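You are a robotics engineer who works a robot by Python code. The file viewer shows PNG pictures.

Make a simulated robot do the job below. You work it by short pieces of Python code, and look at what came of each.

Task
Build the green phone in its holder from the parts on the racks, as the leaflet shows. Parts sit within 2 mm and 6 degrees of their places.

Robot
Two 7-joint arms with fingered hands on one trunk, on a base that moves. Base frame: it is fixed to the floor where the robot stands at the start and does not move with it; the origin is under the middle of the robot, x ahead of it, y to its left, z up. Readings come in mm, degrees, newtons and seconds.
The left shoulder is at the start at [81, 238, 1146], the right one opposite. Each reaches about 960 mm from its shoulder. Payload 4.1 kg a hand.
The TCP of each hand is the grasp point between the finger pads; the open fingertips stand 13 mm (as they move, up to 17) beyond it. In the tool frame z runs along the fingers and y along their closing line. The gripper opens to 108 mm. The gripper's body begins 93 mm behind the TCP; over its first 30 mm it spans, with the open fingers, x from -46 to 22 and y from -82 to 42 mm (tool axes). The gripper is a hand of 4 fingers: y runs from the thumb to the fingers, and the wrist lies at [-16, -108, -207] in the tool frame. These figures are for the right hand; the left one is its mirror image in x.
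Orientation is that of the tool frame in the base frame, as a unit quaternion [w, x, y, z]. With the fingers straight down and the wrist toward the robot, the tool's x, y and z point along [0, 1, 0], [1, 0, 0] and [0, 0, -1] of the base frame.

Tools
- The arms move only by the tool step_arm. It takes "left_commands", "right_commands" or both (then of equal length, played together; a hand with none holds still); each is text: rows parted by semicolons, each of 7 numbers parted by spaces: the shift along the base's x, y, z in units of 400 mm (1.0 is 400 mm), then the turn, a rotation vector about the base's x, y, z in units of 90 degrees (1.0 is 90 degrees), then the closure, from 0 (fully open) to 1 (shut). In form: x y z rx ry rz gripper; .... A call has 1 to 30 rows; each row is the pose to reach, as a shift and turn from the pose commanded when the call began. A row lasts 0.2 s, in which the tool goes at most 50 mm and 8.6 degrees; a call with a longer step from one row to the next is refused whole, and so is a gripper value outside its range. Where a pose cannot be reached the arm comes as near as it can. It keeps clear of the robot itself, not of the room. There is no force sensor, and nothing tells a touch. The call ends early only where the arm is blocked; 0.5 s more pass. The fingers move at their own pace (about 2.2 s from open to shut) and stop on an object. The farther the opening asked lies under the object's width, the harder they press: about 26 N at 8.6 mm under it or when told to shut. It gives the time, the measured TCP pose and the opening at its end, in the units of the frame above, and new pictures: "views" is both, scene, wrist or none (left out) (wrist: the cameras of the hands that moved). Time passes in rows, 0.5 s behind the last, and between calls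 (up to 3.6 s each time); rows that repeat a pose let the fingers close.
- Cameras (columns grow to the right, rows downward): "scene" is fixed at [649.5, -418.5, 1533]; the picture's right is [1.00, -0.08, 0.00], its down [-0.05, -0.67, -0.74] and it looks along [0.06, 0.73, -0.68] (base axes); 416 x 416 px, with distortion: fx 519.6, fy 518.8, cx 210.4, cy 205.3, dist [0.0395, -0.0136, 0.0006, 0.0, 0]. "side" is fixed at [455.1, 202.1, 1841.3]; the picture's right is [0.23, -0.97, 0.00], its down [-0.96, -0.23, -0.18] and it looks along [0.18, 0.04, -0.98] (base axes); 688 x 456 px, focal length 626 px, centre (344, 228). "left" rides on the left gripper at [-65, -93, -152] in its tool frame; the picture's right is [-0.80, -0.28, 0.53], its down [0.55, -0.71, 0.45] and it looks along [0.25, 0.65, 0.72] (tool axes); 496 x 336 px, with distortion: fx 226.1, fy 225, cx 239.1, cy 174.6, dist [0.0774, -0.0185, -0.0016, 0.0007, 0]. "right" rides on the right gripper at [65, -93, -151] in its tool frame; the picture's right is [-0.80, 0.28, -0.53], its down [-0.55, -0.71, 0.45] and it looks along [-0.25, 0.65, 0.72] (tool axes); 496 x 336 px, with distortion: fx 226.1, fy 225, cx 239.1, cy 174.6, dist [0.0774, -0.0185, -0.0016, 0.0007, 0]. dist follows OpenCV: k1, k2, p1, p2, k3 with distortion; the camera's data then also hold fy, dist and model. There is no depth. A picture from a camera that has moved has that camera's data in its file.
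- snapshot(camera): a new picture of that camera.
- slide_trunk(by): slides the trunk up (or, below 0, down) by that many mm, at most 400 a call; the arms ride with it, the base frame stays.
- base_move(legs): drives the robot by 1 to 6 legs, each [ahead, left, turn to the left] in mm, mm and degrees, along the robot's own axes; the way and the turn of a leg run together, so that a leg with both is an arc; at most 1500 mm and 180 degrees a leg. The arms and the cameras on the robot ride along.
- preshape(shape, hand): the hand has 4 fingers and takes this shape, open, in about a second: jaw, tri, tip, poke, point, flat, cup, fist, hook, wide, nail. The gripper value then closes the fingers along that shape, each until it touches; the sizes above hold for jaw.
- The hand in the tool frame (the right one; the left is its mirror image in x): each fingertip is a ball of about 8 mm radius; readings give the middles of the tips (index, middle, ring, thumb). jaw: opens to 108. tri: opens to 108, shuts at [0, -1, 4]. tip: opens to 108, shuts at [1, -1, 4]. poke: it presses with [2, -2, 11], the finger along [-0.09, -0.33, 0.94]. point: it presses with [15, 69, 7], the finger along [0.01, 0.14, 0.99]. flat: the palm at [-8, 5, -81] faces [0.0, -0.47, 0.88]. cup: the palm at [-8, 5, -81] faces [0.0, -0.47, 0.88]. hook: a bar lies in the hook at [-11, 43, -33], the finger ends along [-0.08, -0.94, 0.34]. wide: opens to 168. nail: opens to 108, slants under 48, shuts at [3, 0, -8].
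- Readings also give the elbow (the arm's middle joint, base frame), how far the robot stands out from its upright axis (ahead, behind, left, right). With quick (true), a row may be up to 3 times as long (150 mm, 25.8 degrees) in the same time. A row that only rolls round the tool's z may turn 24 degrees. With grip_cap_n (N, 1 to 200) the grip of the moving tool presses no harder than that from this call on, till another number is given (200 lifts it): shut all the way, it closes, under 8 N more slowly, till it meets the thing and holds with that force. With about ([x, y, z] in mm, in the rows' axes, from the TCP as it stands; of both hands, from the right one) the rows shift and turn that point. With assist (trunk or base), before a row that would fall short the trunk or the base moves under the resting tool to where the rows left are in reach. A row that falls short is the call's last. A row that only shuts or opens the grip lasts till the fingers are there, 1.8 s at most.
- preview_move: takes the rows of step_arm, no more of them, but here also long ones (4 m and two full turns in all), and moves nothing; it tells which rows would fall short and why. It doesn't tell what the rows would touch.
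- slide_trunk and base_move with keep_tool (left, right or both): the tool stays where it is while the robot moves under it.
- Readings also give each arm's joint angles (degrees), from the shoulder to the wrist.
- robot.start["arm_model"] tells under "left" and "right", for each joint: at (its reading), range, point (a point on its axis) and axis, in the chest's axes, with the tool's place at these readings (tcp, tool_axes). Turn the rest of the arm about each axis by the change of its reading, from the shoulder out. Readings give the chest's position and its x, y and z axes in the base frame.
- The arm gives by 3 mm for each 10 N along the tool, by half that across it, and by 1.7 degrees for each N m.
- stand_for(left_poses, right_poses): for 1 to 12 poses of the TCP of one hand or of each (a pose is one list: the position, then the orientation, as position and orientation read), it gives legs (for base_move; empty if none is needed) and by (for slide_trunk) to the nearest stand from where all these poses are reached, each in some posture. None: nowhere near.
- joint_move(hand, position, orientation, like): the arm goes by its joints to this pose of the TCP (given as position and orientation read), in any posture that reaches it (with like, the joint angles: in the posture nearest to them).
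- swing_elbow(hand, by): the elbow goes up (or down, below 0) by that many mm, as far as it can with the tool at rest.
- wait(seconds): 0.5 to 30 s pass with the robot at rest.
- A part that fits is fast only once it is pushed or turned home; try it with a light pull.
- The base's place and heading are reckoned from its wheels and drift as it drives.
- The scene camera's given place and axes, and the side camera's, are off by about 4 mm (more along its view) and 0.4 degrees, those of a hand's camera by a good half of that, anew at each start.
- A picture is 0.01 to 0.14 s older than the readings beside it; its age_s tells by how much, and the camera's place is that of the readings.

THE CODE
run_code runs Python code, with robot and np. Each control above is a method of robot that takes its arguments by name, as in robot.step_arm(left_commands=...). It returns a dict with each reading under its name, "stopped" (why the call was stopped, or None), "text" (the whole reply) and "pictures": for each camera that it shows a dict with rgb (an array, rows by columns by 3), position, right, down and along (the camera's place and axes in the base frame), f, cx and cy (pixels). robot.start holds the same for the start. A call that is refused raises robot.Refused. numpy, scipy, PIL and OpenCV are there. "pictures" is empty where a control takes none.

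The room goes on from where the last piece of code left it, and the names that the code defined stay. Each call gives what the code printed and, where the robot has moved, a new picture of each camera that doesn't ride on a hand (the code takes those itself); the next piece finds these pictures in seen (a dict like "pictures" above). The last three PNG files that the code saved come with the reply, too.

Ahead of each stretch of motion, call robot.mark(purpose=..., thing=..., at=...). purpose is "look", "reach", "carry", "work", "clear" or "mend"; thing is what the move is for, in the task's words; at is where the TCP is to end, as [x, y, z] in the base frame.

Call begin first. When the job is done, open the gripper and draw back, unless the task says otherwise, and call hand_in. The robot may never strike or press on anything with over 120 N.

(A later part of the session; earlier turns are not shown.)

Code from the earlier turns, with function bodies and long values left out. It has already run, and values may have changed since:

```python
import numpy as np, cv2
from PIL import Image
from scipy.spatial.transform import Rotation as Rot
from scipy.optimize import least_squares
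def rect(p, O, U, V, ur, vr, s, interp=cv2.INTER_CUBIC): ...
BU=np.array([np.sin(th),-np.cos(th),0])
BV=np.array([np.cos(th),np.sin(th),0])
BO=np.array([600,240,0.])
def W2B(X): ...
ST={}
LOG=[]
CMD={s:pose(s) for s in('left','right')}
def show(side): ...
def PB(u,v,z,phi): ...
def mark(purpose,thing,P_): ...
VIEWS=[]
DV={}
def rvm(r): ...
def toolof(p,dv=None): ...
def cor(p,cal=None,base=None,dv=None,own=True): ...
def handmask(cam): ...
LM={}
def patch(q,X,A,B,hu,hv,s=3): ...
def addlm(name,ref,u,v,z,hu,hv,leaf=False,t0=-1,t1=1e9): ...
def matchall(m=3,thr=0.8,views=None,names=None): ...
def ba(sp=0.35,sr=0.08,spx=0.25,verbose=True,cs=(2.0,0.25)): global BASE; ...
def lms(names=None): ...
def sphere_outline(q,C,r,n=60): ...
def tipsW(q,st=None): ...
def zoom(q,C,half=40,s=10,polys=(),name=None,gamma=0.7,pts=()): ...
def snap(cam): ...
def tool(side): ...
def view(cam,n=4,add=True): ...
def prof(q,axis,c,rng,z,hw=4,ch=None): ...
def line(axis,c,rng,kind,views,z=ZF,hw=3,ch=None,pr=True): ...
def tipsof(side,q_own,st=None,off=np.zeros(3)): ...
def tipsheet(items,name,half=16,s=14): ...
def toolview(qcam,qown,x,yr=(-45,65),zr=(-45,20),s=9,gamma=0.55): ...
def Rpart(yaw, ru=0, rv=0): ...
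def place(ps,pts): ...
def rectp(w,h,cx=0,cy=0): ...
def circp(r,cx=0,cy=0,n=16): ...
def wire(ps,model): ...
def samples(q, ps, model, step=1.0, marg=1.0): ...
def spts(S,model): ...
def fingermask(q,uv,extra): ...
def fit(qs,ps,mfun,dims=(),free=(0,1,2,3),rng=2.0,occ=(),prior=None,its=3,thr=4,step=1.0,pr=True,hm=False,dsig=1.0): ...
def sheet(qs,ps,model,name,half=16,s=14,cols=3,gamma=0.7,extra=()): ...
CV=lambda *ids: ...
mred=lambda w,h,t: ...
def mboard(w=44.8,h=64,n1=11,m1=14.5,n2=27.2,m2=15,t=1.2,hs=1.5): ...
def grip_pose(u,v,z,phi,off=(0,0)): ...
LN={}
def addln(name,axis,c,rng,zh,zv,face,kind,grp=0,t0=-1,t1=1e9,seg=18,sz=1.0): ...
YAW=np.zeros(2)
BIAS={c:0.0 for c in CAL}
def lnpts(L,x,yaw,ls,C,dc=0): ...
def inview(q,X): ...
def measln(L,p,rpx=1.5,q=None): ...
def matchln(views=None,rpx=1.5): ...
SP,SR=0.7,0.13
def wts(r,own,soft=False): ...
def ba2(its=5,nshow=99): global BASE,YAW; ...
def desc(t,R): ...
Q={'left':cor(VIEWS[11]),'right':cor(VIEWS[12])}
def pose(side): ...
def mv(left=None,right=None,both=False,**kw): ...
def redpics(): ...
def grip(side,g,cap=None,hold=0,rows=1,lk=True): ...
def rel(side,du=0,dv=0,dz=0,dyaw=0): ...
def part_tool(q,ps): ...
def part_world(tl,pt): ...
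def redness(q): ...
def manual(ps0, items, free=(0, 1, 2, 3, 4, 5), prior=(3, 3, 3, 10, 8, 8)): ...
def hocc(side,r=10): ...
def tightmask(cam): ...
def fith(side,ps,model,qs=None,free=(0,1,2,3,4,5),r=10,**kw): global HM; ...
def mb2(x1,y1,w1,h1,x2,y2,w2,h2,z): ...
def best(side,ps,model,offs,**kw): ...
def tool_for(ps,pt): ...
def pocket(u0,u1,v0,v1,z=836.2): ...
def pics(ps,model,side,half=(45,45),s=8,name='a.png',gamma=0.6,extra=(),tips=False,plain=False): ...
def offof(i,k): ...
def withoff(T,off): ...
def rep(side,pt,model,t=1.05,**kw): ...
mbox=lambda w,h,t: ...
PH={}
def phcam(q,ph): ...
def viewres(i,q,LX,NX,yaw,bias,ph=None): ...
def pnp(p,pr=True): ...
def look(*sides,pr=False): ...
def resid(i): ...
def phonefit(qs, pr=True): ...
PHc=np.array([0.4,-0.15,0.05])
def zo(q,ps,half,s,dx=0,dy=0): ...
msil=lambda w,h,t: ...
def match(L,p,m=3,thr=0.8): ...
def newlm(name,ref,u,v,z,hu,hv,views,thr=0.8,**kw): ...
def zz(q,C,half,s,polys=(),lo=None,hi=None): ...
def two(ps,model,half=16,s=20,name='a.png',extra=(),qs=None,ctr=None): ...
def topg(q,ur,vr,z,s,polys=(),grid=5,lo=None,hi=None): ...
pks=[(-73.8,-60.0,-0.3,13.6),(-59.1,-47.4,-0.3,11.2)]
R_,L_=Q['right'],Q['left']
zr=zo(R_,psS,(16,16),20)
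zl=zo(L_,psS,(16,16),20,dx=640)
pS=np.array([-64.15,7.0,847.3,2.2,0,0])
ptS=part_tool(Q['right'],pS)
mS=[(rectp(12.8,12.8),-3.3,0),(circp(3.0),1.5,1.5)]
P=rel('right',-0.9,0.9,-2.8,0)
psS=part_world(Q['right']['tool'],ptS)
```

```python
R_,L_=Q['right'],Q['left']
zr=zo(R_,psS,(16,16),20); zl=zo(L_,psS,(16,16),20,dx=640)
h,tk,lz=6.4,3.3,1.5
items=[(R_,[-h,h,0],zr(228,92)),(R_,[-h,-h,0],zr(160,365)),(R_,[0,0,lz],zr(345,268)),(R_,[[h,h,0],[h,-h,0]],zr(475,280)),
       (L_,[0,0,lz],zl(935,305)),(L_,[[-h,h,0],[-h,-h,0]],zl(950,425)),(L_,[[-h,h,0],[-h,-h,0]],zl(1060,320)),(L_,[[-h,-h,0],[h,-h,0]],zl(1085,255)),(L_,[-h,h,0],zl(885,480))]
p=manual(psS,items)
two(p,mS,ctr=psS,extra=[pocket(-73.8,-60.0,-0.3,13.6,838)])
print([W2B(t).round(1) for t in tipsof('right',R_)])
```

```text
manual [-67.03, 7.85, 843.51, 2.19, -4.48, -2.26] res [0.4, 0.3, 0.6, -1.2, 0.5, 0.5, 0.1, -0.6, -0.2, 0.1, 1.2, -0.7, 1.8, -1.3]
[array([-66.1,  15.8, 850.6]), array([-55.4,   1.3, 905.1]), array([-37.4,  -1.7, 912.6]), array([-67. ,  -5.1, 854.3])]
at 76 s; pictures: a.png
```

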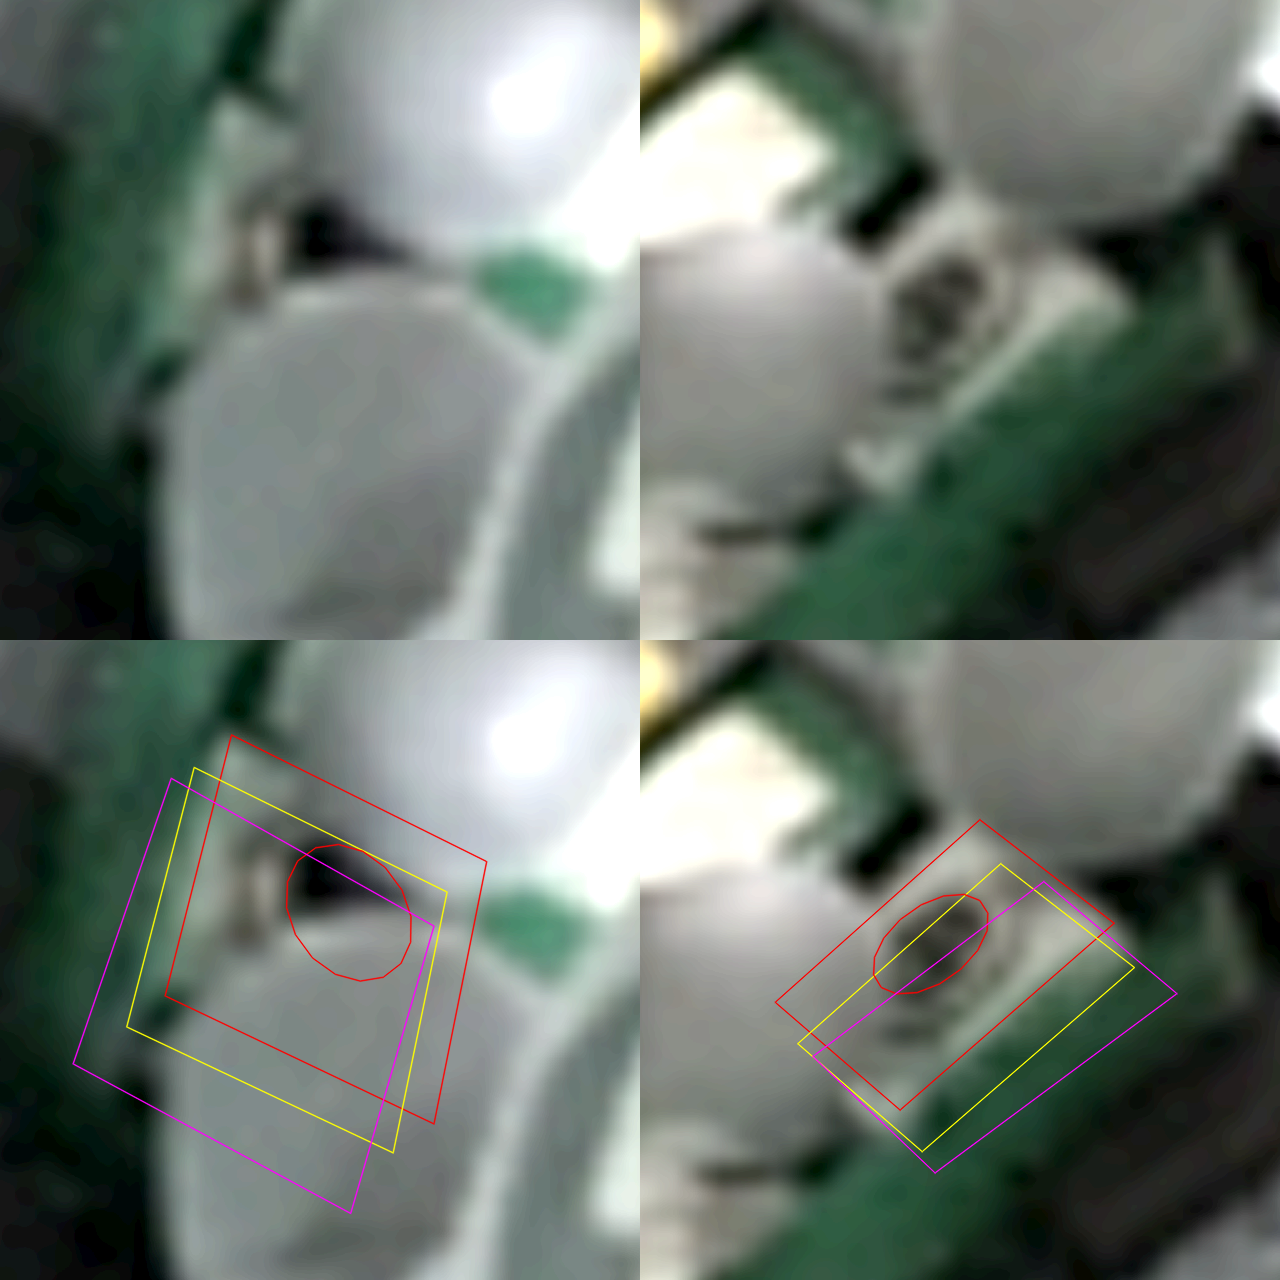

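```python
ptS=part_tool(Q['right'],p)
P=rel('right',0,-0.9,0,0)
r=mv(right=[P],comp=False,both=True,vmax=3,nmin=2)
psS=part_world(Q['right']['tool'],ptS); print(psS.round(2))
two(psS,mS,extra=[pocket(-73.8,-60.0,-0.3,13.6,838)])
```

```text
#88 left [-180.77, 130.55, 864.49] yaw -89.90 tilt -0.09 -0.25 | true-cmd [-3.92, -0.58, -0.84] open 57.0 [0.0, 36.3, -3.3] [3.3, -37.6, -3.7] [n 42 med 0.08 sd 0.15 ph [0.43, -0.15, 0.05]]
#89 right [-64.3, 5.19, 845.1] yaw -2.92 tilt -0.20 0.04 | true-cmd [-2.84, -2.24, -0.21] open 2.3 [2.3, 10.3, -5.5] [2.1, -10.7, -9.1] [n 50 med 0.05 sd 0.21 ph [0.4, -0.15, 0.05]]
[-67.    7.6 843.5   2.2  -4.5  -2.2]
at 76 s; pictures: scene, side, a.png
```

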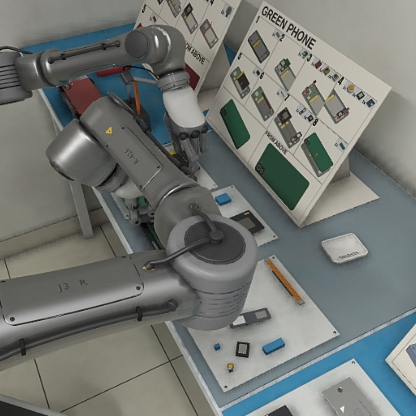

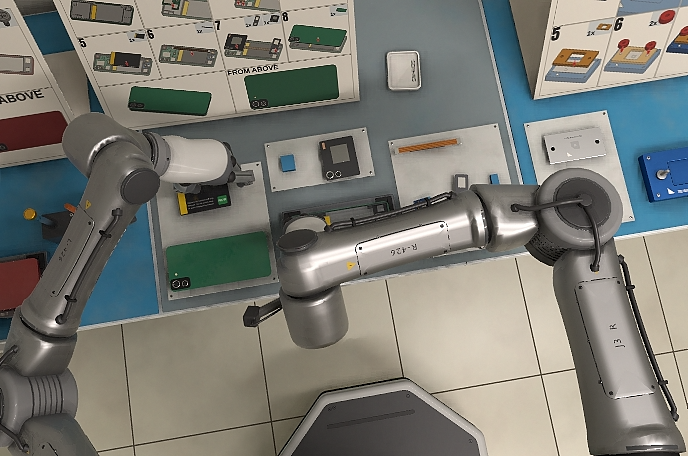

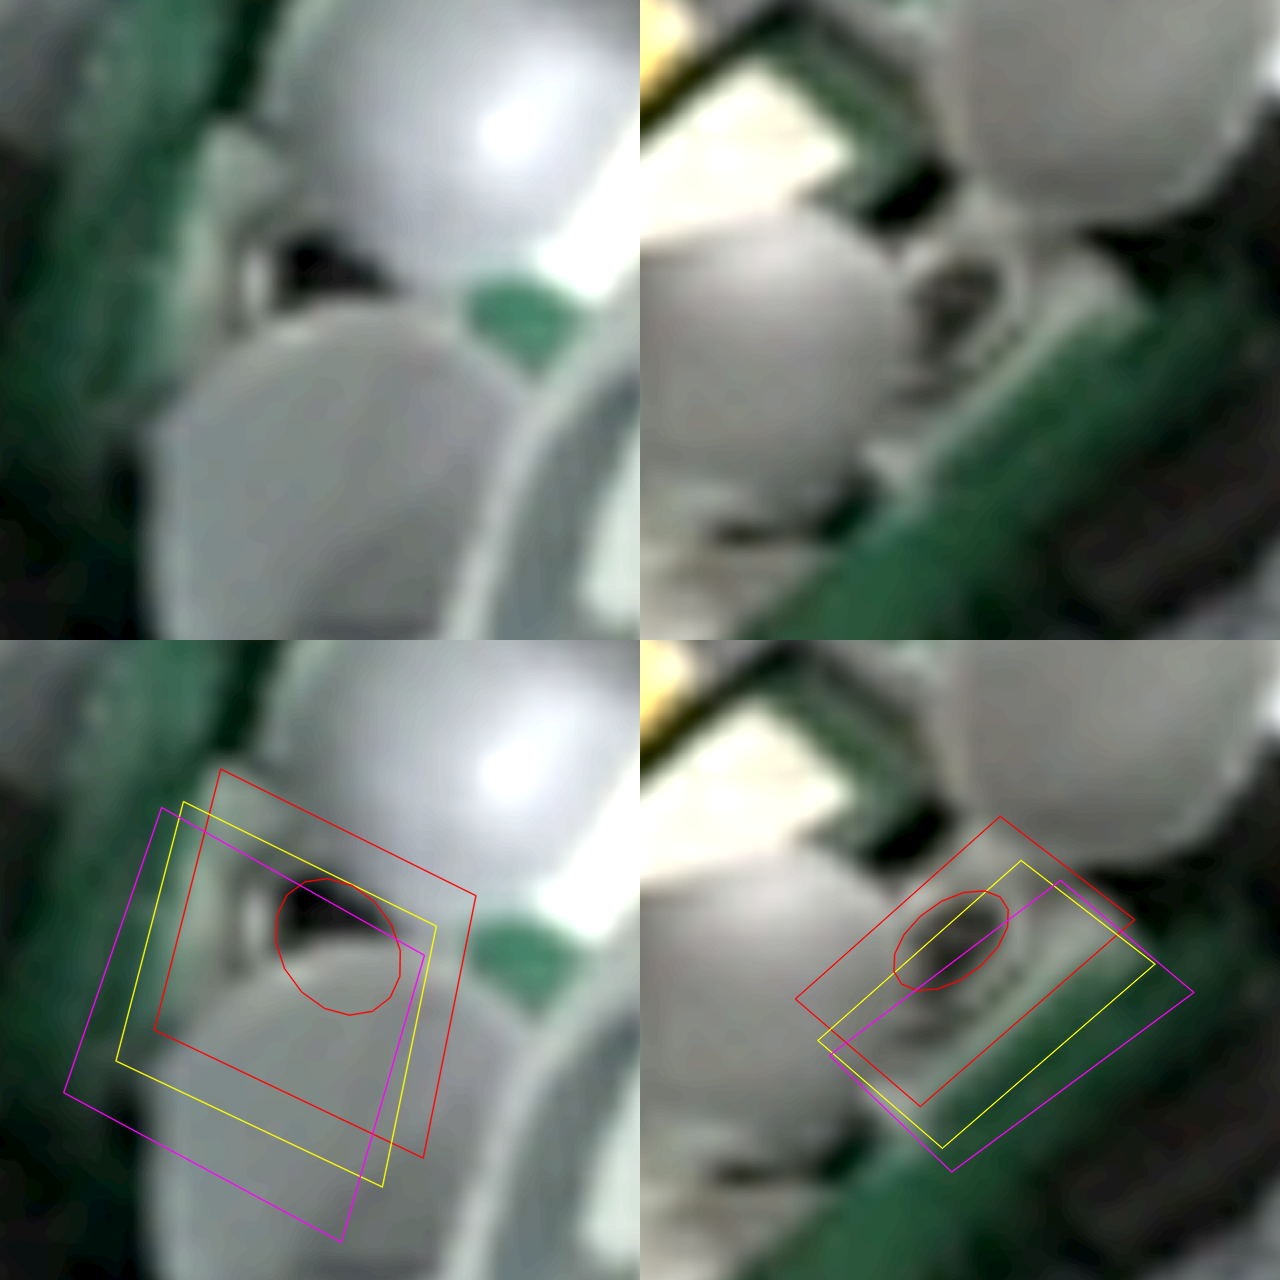

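```python
def shift(qa,qb,ur,vr,z,s=8):
    A=rect(qa,BO+[0,0,z],BU,BV,ur,vr,s).astype(np.float32); m=2
    B=rect(qb,BO+[0,0,z],BU,BV,(ur[0]-m,ur[1]+m),(vr[0]-m,vr[1]+m),s).astype(np.float32)
    c=cv2.matchTemplate(B,A,cv2.TM_CCOEFF_NORMED); y,x=np.unravel_index(c.argmax(),c.shape)
    return round(x/s-m,2),round(-(y/s-m),2),round(float(c.max()),2)
for i in(80,82,84,86,88):
    a,b=cor(VIEWS[77]),cor(VIEWS[i])
    print(i,'red',shift(a,b,(-72,-55),(48,64),839),'shield',shift(a,b,(-70,-50),(30,46),838.5),'block',shift(a,b,(-90,-80),(45,80),837),'holder',shift(a,b,(-95,-82),(15,45),833))
ims=[topg(cor(VIEWS[i]),(-95,-25),(-15,80),838.5,7,pks,grid=10) for i in(77,88)]
Image.fromarray(np.hstack(ims)).save('a.png')
```

```text
80 red (np.float64(0.25), np.float64(0.25), 0.53) shield (np.float64(0.0), np.float64(0.25), 0.94) block (np.float64(-0.12), np.float64(-0.0), 0.75) holder (np.float64(-2.0), np.float64(0.5), 0.24)
82 red (np.float64(0.5), np.float64(0.25), 0.36) shield (np.float64(0.12), np.float64(0.38), 0.87) block (np.float64(0.0), np.float64(-0.12), 0.74) holder (np.float64(-2.0), np.float64(0.38), 0.49)
84 red (np.float64(0.5), np.float64(-0.0), 0.15) shield (np.float64(-0.5), np.float64(0.38), 0.85) block (np.float64(0.0), np.float64(-0.25), 0.72) holder (np.float64(-2.0), np.float64(0.5), 0.61)
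86 red (np.float64(0.25), np.float64(0.12), 0.09) shield (np.float64(-1.75), np.float64(0.88), 0.64) block (np.float64(0.0), np.float64(-0.0), 0.71) holder (np.float64(-2.0), np.float64(0.62), 0.5)
88 red (np.float64(0.25), np.float64(-0.0), 0.13) shield (np.float64(-1.5), np.float64(0.88), 0.6) block (np.float64(0.12), np.float64(-0.12), 0.72) holder (np.float64(-2.0), np.float64(0.75), 0.58)
at 76 s; pictures: a.png
```

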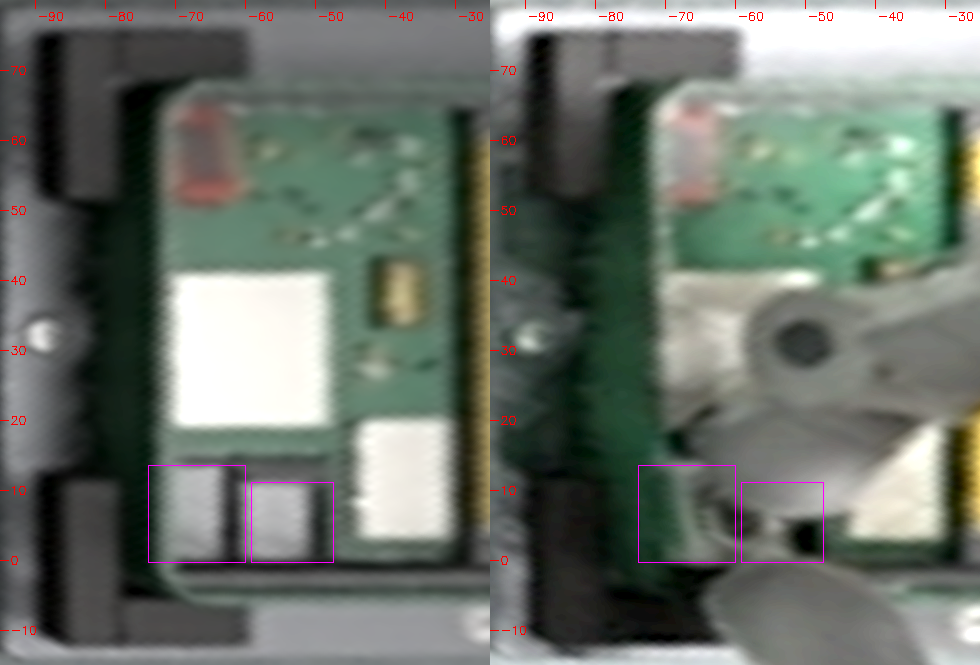

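```python
P=rel('right',0,-0.4,0.6,0)
r=mv(right=[P],comp=False,both=True,vmax=3,nmin=1)
psS=part_world(Q['right']['tool'],ptS); print(psS.round(2))
two(psS,mS,extra=[pocket(-73.8,-60.0,-0.3,13.6,838)])
```

```text
#90 left [-180.75, 130.54, 864.52] yaw -89.90 tilt -0.08 -0.26 | true-cmd [-3.91, -0.6, -0.8] open 57.0 [0.0, 36.3, -3.3] [3.3, -37.6, -3.7] [n 45 med 0.09 sd 0.15 ph [0.48, -0.15, 0.05]]
#91 right [-64.21, 4.94, 845.43] yaw -2.93 tilt -0.25 0.04 | true-cmd [-2.75, -2.09, -0.47] open 1.2 [3.3, 10.4, -6.0] [1.4, -10.7, -8.6] [n 48 med 0.05 sd 0.21 ph [0.4, -0.15, 0.05]]
[-66.9   7.4 843.8   2.2  -4.5  -2.2]
at 77 s; pictures: scene, side, a.png
```

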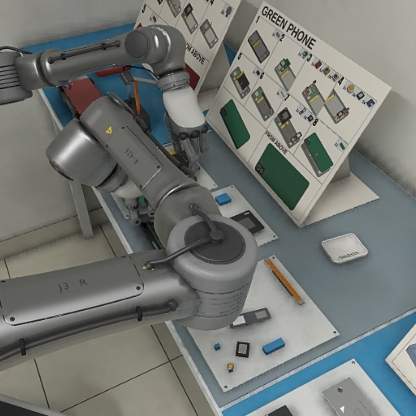

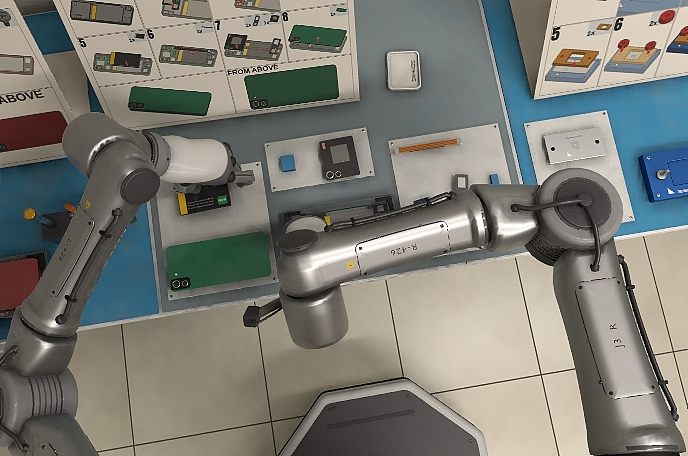

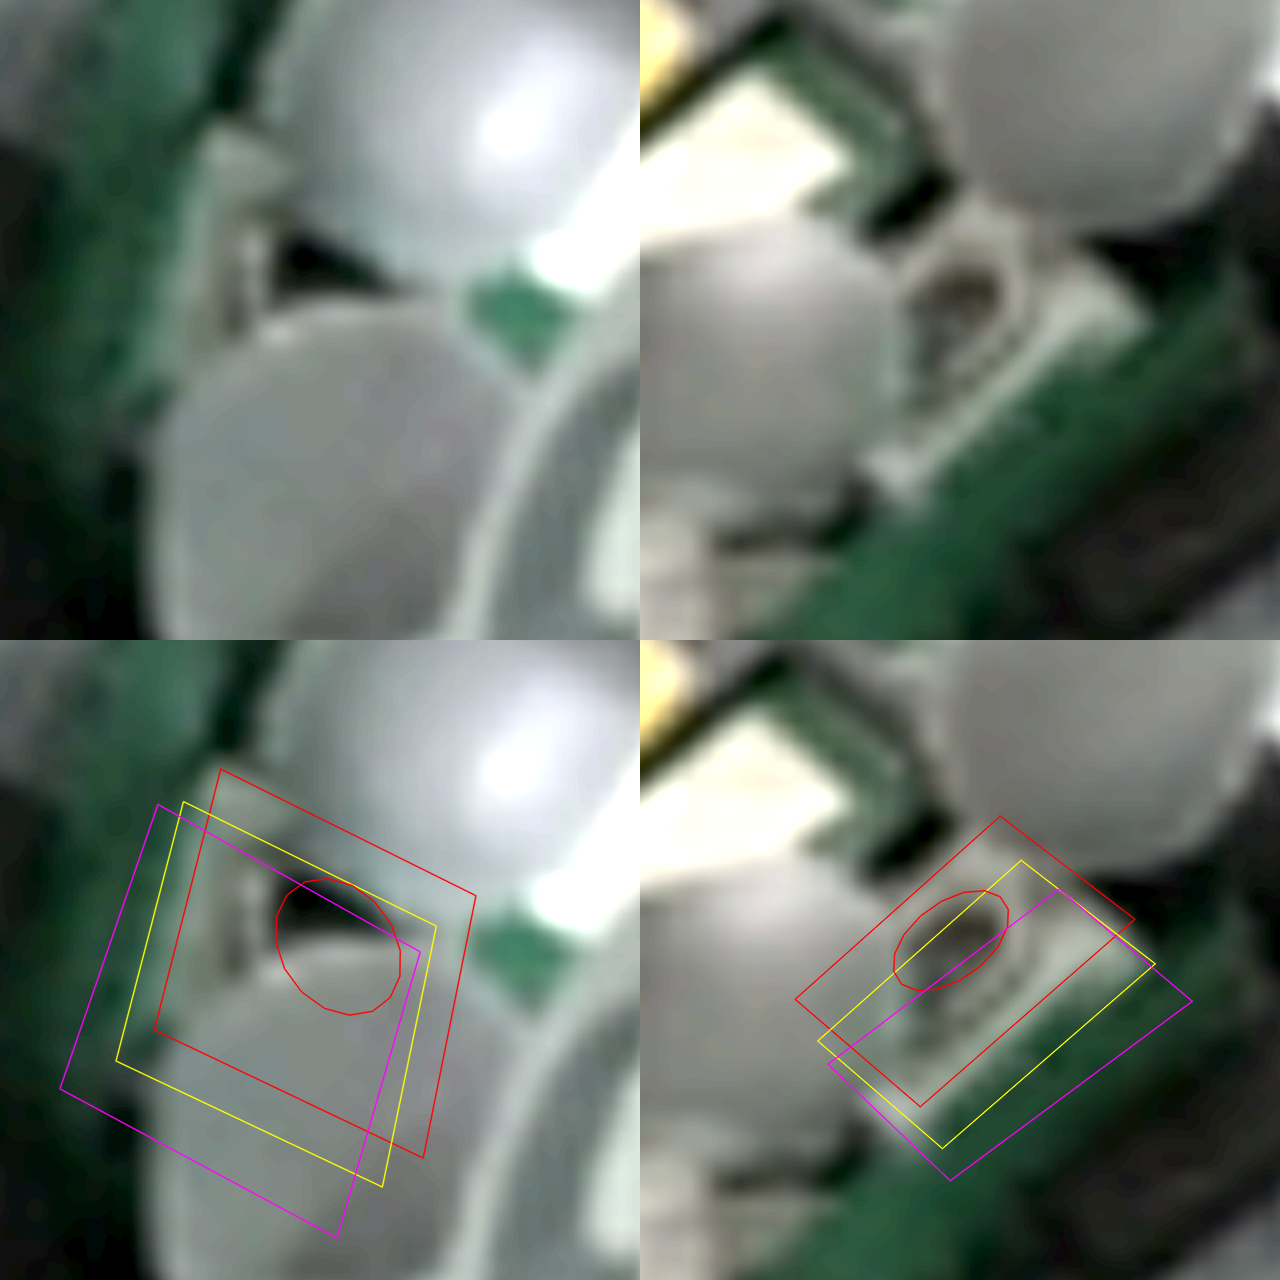

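```python
P=rel('right',0,-0.3,0.7,0)
r=mv(right=[P],comp=False,both=True,vmax=3,nmin=1)
psS=part_world(Q['right']['tool'],ptS); print(psS.round(2))
two(psS,mS,extra=[pocket(-73.8,-60.0,-0.3,13.6,838)])
```

```text
#92 left [-180.76, 130.69, 864.47] yaw -89.91 tilt -0.08 -0.26 | true-cmd [-3.92, -0.45, -0.86] open 57.0 [0.0, 36.3, -3.3] [3.3, -37.6, -3.7] [n 44 med 0.09 sd 0.16 ph [0.52, -0.15, 0.08]]
#93 right [-64.59, 4.93, 845.97] yaw -2.94 tilt -0.25 -0.01 | true-cmd [-3.13, -1.8, -0.63] open 1.1 [3.1, 9.9, -6.5] [1.4, -10.7, -8.6] [n 51 med 0.04 sd 0.19 ph [0.4, -0.15, 0.05]]
[-67.3   7.4 844.3   2.2  -4.5  -2.2]
at 77 s; pictures: scene, side, a.png
```

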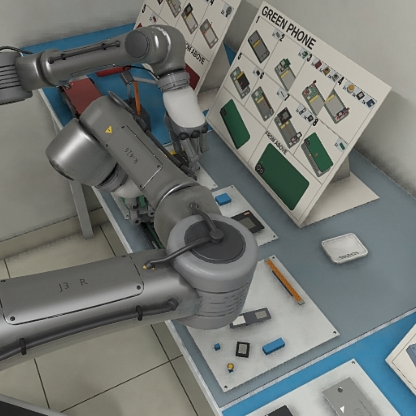

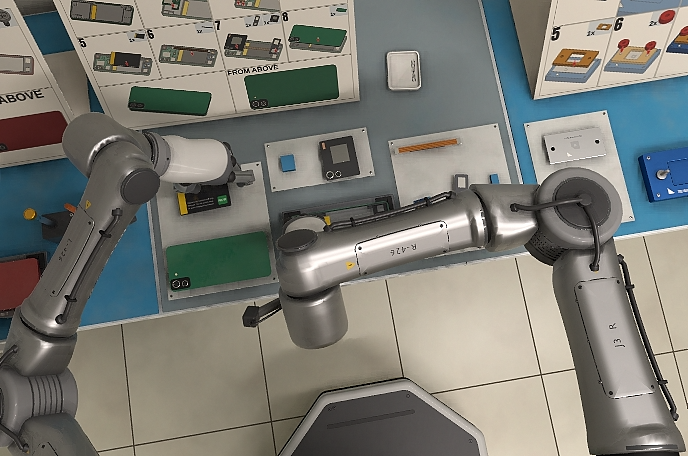

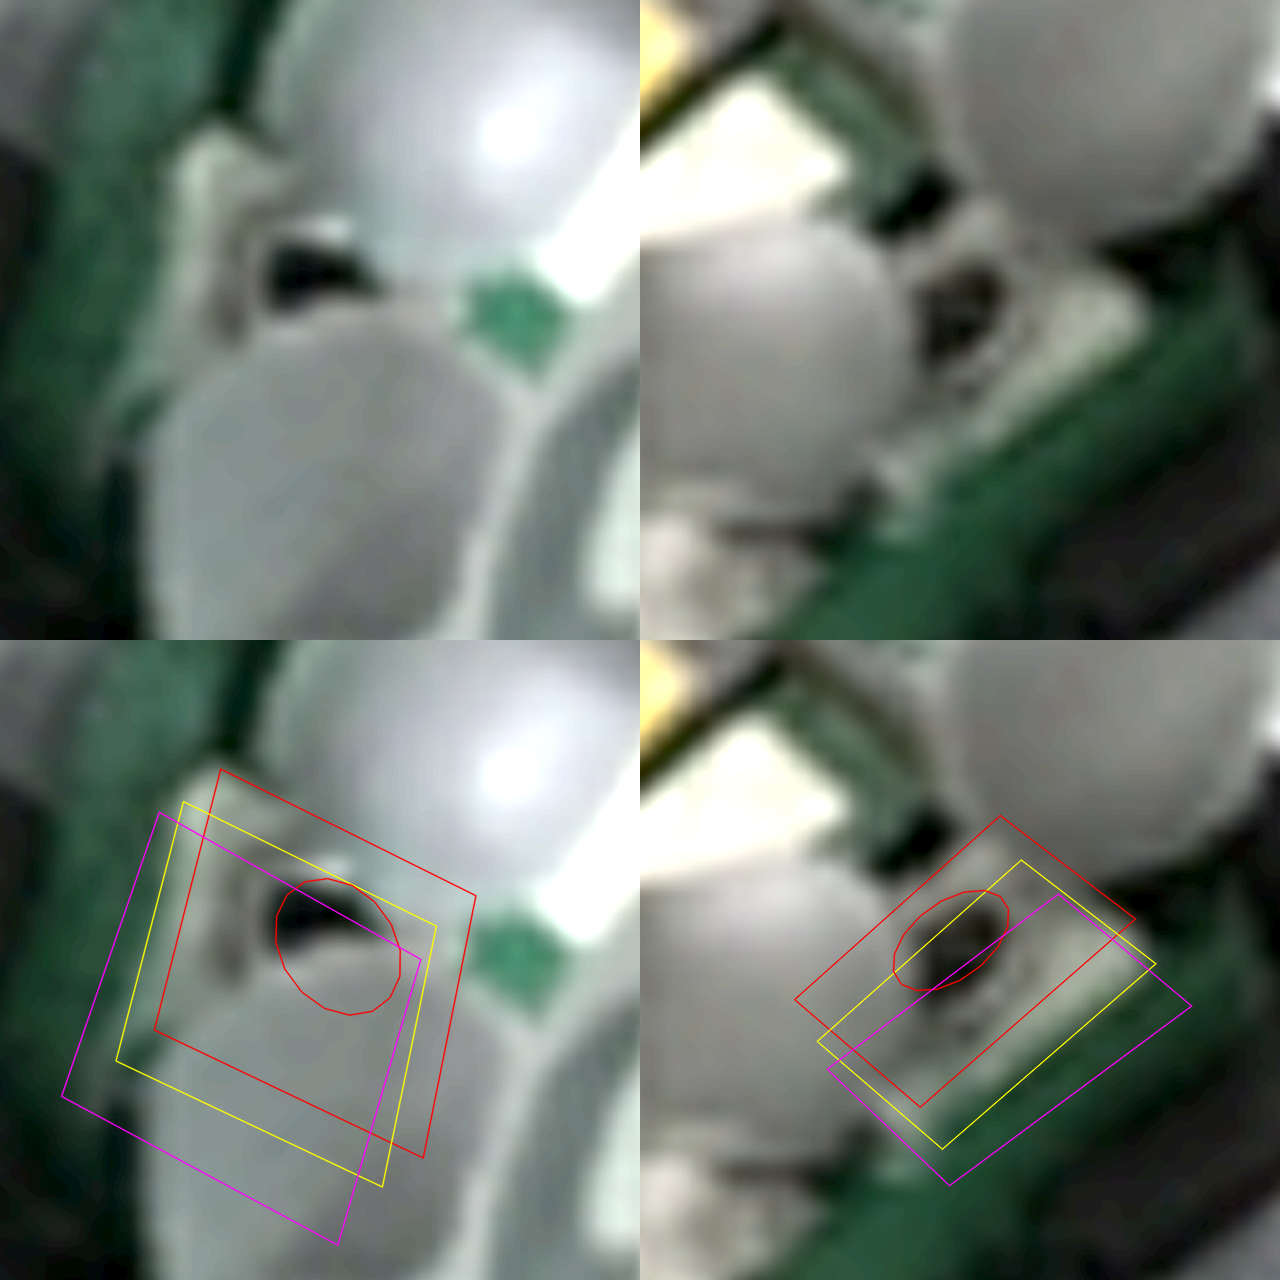

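```python
R_,L_=Q['right'],Q['left']
zr=zo(R_,psS,(16,16),20); zl=zo(L_,psS,(16,16),20,dx=640)
items=[(R_,[-h,h,0],zr(215,125)),(R_,[-h,-h,0],zr(150,395)),(R_,[0,0,lz],zr(322,305)),(R_,[[h,h,0],[h,-h,0]],zr(462,315)),
       (L_,[0,0,lz],zl(955,315)),(L_,[[-h,-h,0],[h,-h,0]],zl(1100,270)),(L_,[-h,h,0],zl(900,490))]
p=manual(psS,items)
two(p,mS,ctr=psS,extra=[pocket(-73.8,-60.0,-0.3,13.6,840.5)])
print(np.array([W2B(x) for x in place(p,[[-h,h,-tk],[h,h,-tk],[h,-h,-tk],[-h,-h,-tk]])]).round(1))
```

```text
manual [-67.16, 7.74, 843.45, 1.04, -3.35, -3.82] res [0.3, 0.5, -0.9, -0.8, 1.1, 0.2, 0.2, -0.8, 0.2, -0.6, 1.8, -0.7]
[[-73.4  13.8 839.4]
 [-60.7  14.1 840.2]
 [-60.5   1.3 841. ]
 [-73.2   1.  840.1]]
at 77 s; pictures: a.png
```

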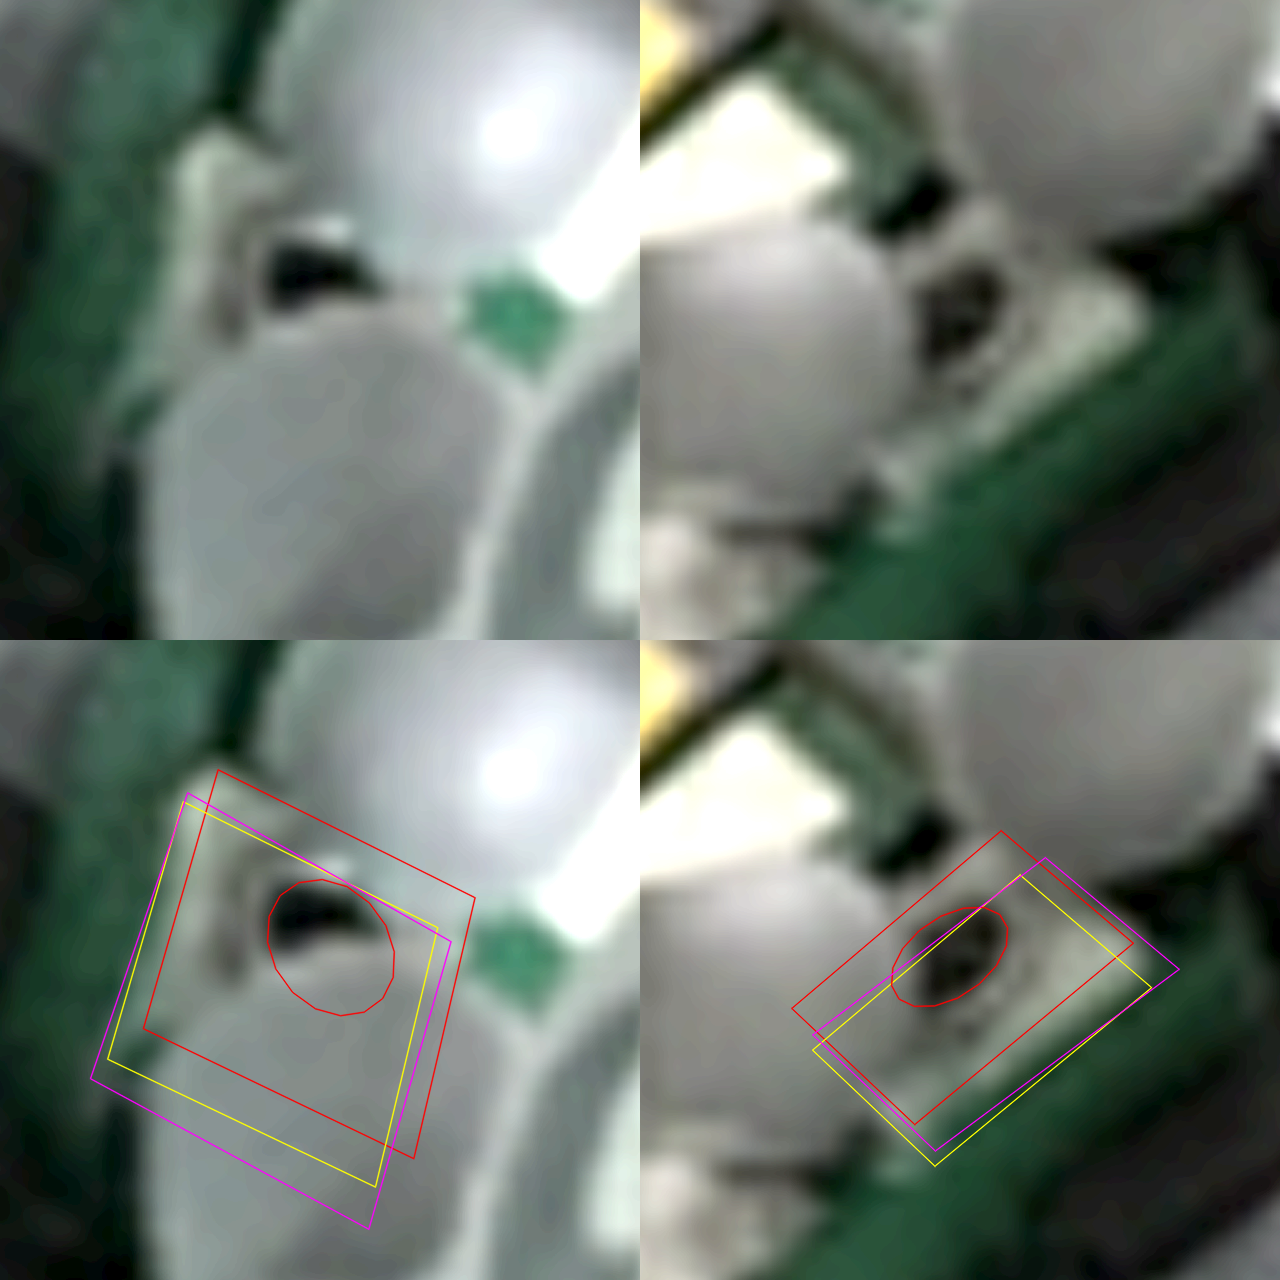

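```python
ptS=part_tool(Q['right'],p)
P=rel('right',0,-0.8,0,0)
r=mv(right=[P],comp=False,both=True,vmax=3,nmin=1)
psS=part_world(Q['right']['tool'],ptS); print(psS.round(2))
two(psS,mS,extra=[pocket(-73.8,-60.0,-0.3,13.6,840.5)])
```

```text
#94 left [-180.85, 130.78, 864.48] yaw -89.92 tilt -0.11 -0.27 | true-cmd [-4.01, -0.36, -0.85] open 57.0 [0.0, 36.3, -3.3] [3.3, -37.6, -3.7] [n 41 med 0.08 sd 0.16 ph [0.48, -0.15, 0.06]]
#95 right [-64.76, 6.58, 844.91] yaw -2.97 tilt -0.12 -0.02 | true-cmd [-3.31, 0.64, -1.69] open 0.7 [3.1, 9.9, -6.5] [1.4, -10.7, -8.6] [n 37 med 0.15 sd 0.34 ph [0.4, -0.15, 0.05]]
[-67.3   9.4 842.4   1.   -3.2  -3.8]
at 77 s; pictures: scene, side, a.png
```

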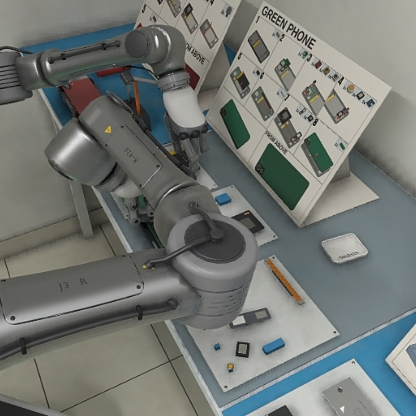

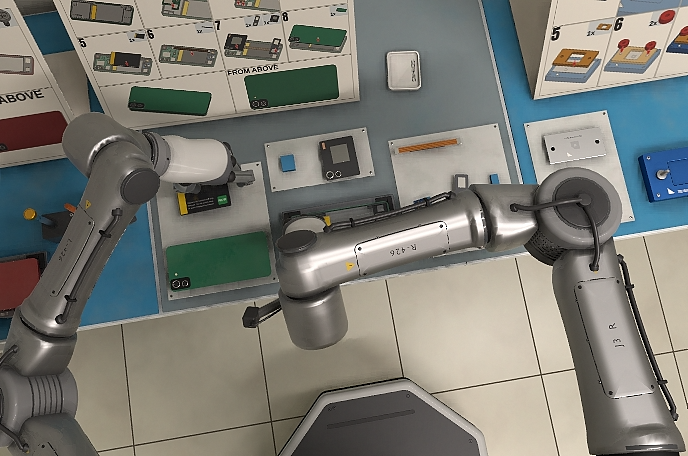

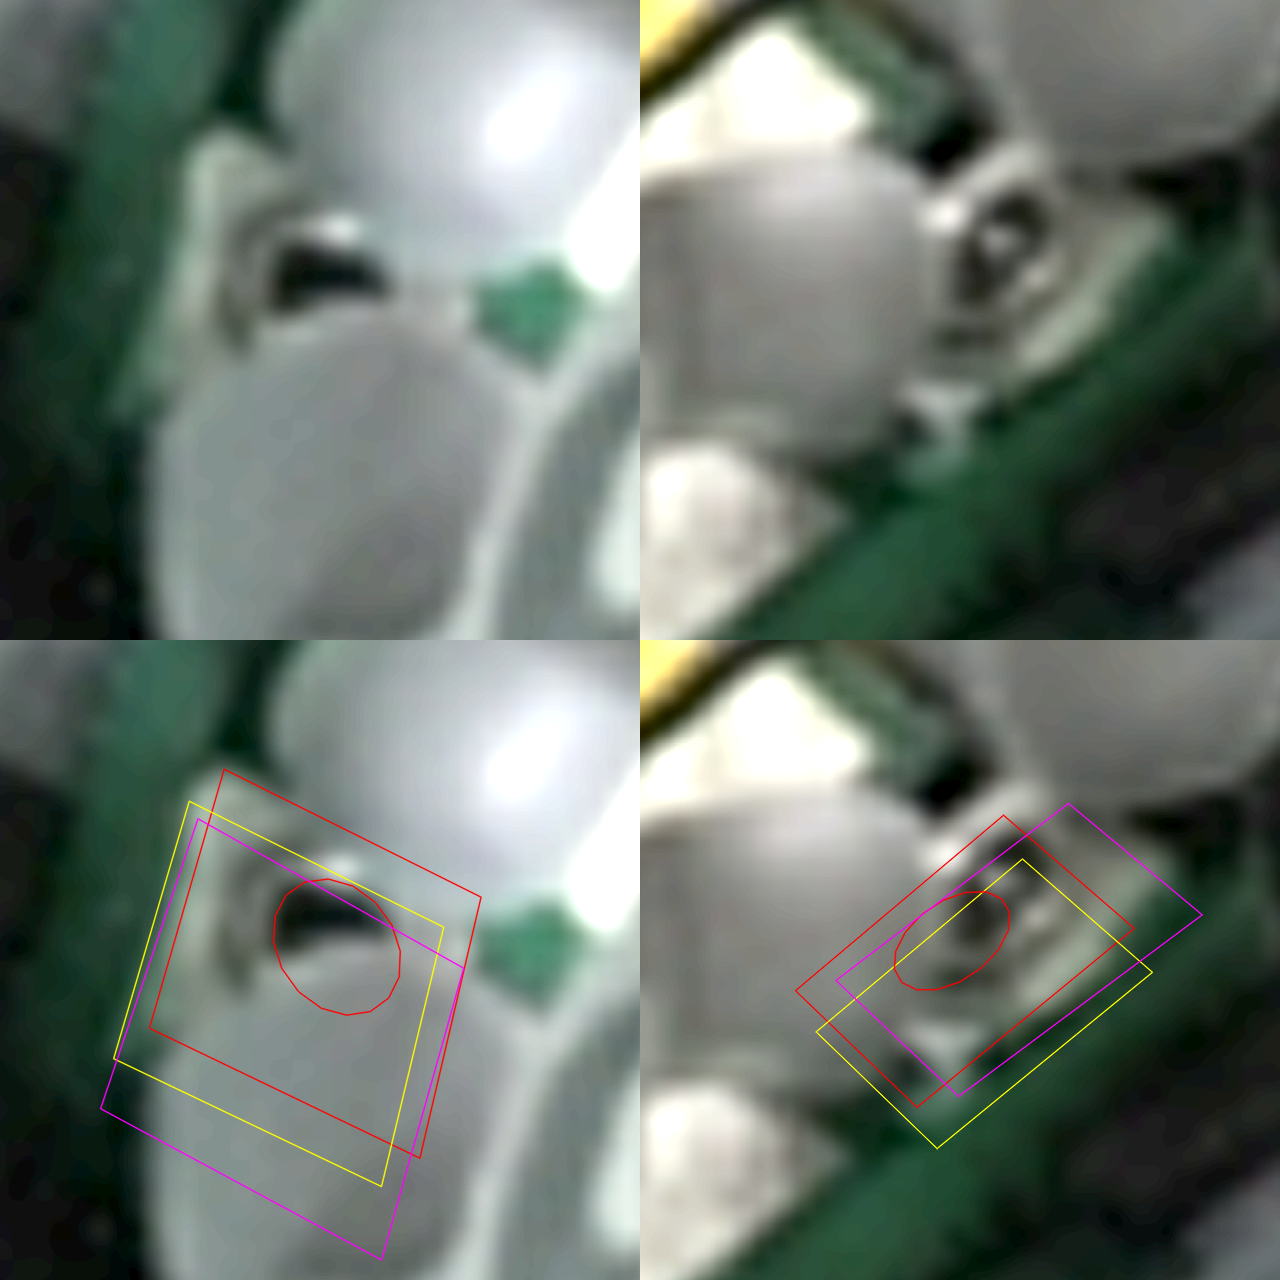

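```python
def pnp_from(p,x_init):
    i=p['id']; x0=np.r_[np.zeros(6),PHc]; x=np.r_[x_init,PHc]; DV[i]=x[:6].copy(); sg=np.array([SP]*3+[SR]*3+[.3,.3,.2])
    for rp,m,soft in((2.2,3,True),(1.5,2,True),(1.3,2,False)):
        matchall(m=m,thr=0.8,views=[p]); matchln([p],rp)
        LX={n:L['X'] for n,L in LM.items() if 'sd' in L}; NX={n:L['x'] for n,L in LN.items()}
        f=lambda x:viewres(i,cor(p,dv=x[:6]),LX,NX,YAW,BIAS[p['cam']],x[6:])
        for it in range(6):
            r,own=f(x); J=np.array([(f(x+1e-3*e)[0]-r)/1e-3 for e in np.eye(9)]).T; w=wts(r,own,soft and it<2); Jw=J*w[:,None]
            H=Jw.T@Jw+np.diag(1/sg**2); x=x-np.linalg.solve(H,Jw.T@(r*w)+(x-x0)/sg**2)
        DV[i]=x[:6]; PH[i]=x[6:]
    Cv=np.linalg.inv(H); t0=toolof(p,x[:6])[0]; Jt=np.array([(W2B(toolof(p,x[:6]+1e-3*e)[0])-W2B(t0))/1e-3 for e in np.eye(6)]).T
    q=cor(p); q['info']='[n %d med %.2f sd %.2f ph %s]'%(len(r),np.median(np.abs(r)),np.sqrt(np.trace(Jt@Cv[:6,:6]@Jt.T)),x[6:].round(2).tolist())
    q['score']=float((np.abs(r)<0.35).sum())
    return q
def dv_for(p,T):
    f=lambda x:np.r_[toolof(p,x)[0]-T[0],100*Rot.from_matrix(toolof(p,x)[1]@T[1].T).as_rotvec()]
    return least_squares(f,np.zeros(6)).x
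LASTC={}
def look(*sides,pr=False):
    for s in sides:
        p=view(s); inits=[np.zeros(6)]
        if s in LASTC:
            (tq,Rq),(c0,R0)=LASTC[s]; c,Rcm=CMD[s]
            if np.linalg.norm(c-c0)<60: inits.append(dv_for(p,(tq+c-c0,Rcm@R0.T@Rq)))
        cands=[(pnp_from(p,x),DV[p['id']].copy()) for x in inits]
        k=int(np.argmax([c_[0]['score'] for c_ in cands]))
        Q[s]=cands[k][0] if k==len(cands)-1 else pnp_from(p,cands[k][1])
        t,R=Q[s]['tool']; c,Rcm=CMD[s]; LASTC[s]=((t,R),(c.copy(),Rcm.copy()))
        print('#%d'%Q[s]['id'],s,desc(t,R),'| true-cmd',(W2B(t)-W2B(c)).round(2).tolist(),'open',ST[s+'_opening'],ST[s+'_fingertips'][0],ST[s+'_fingertips'][3],Q[s]['info'])
LASTC['right']=(cor(VIEWS[93])['tool'],LOG[-2][1]['right'])
look('right','left')
psS=part_world(Q['right']['tool'],ptS); print(psS.round(2))
two(psS,mS,extra=[pocket(-73.8,-60.0,-0.3,13.6,840.5)])
```

```text
#96 right [-64.93, 3.77, 846.45] yaw -2.92 tilt -0.24 -0.02 | true-cmd [-3.47, -2.16, -0.16] open 0.7 [3.1, 9.9, -6.5] [1.4, -10.7, -8.6] [n 51 med 0.05 sd 0.20 ph [0.4, -0.15, 0.05]]
#97 left [-180.95, 130.59, 864.68] yaw -89.89 tilt -0.12 -0.24 | true-cmd [-4.1, -0.55, -0.65] open 57.0 [0.0, 36.3, -3.3] [3.3, -37.6, -3.7] [n 41 med 0.09 sd 0.15 ph [0.6, -0.15, 0.08]]
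[-67.5   6.6 843.9   1.1  -3.3  -3.8]
at 77 s; pictures: a.png
```

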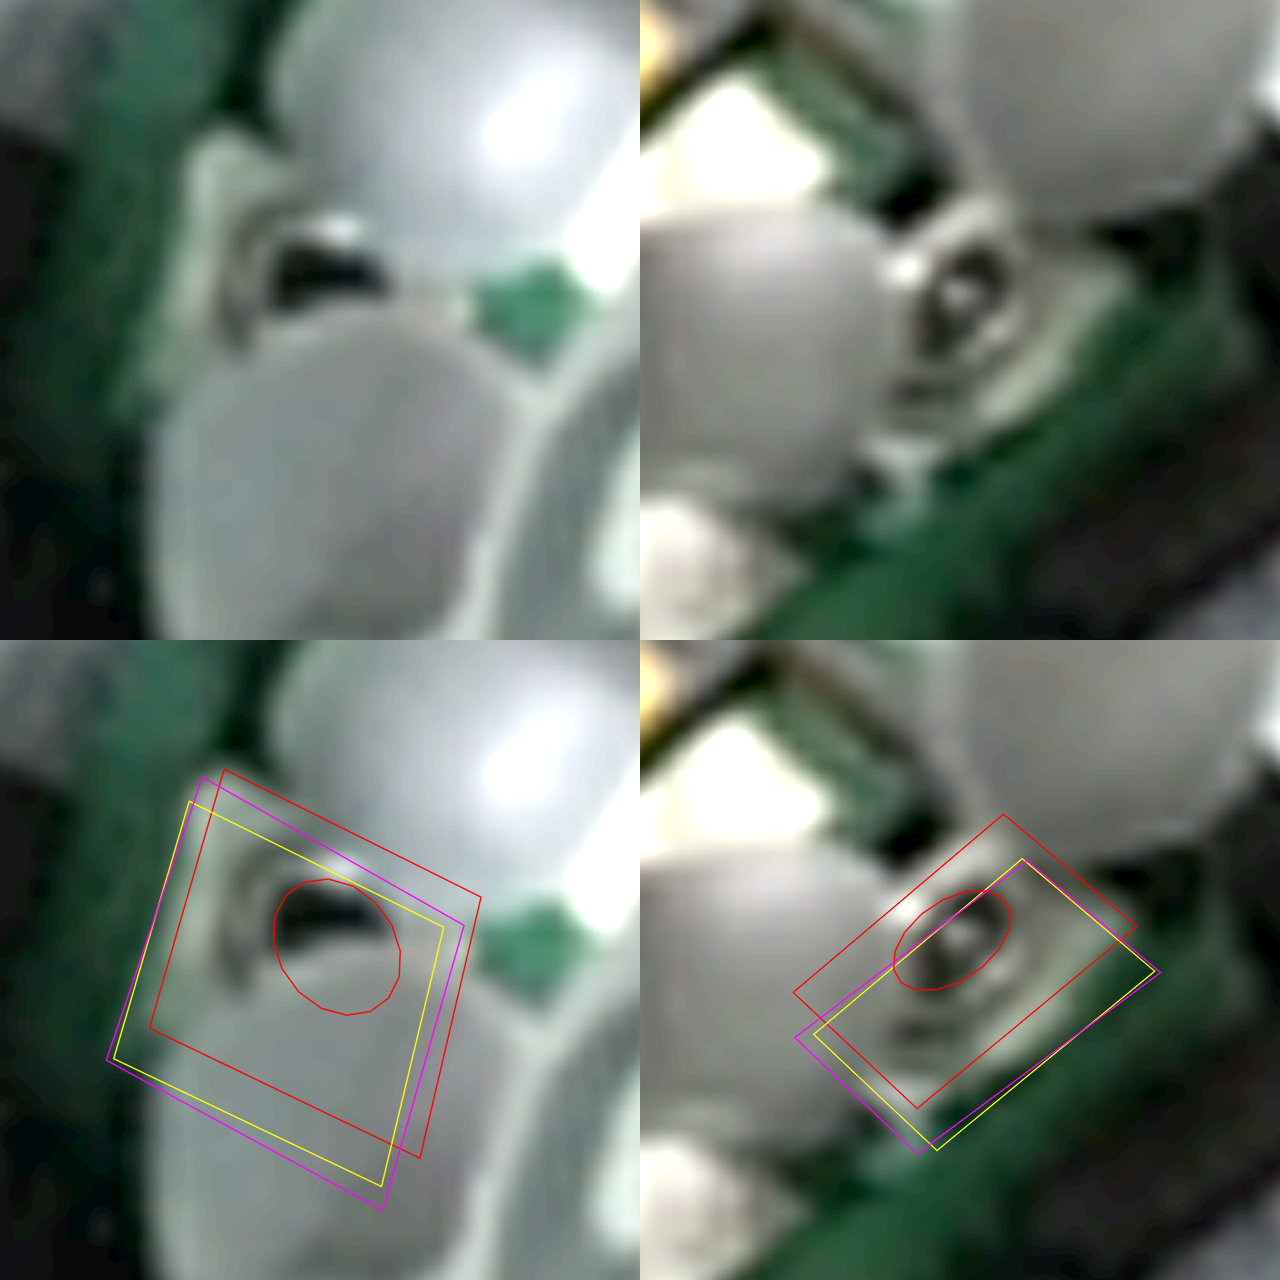

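```python
mark('clear','silver camera',CMD['right'][0]+[0,0,10])
r=grip('right',0.84)
pe=np.array([-66.9,6.7,839.3,0,0,0])
two(pe,mS,extra=[pocket(-73.8,-60.0,-0.3,13.6,837)])
```

```text
#98 left [-180.78, 130.63, 864.55] yaw -89.90 tilt -0.07 -0.25 | true-cmd [-3.93, -0.5, -0.77] open 57.0 [0.0, 36.3, -3.3] [3.3, -37.6, -3.7] [n 44 med 0.08 sd 0.15 ph [0.38, -0.15, 0.05]]
#99 right [-65.01, 3.61, 846.59] yaw -2.93 tilt -0.24 -0.05 | true-cmd [-3.55, -2.33, -0.01] open 16.0 [2.8, 16.9, -7.3] [0.8, -16.8, -8.3] [n 49 med 0.04 sd 0.20 ph [0.4, -0.15, 0.05]]
at 79 s; pictures: scene, side, a.png
```

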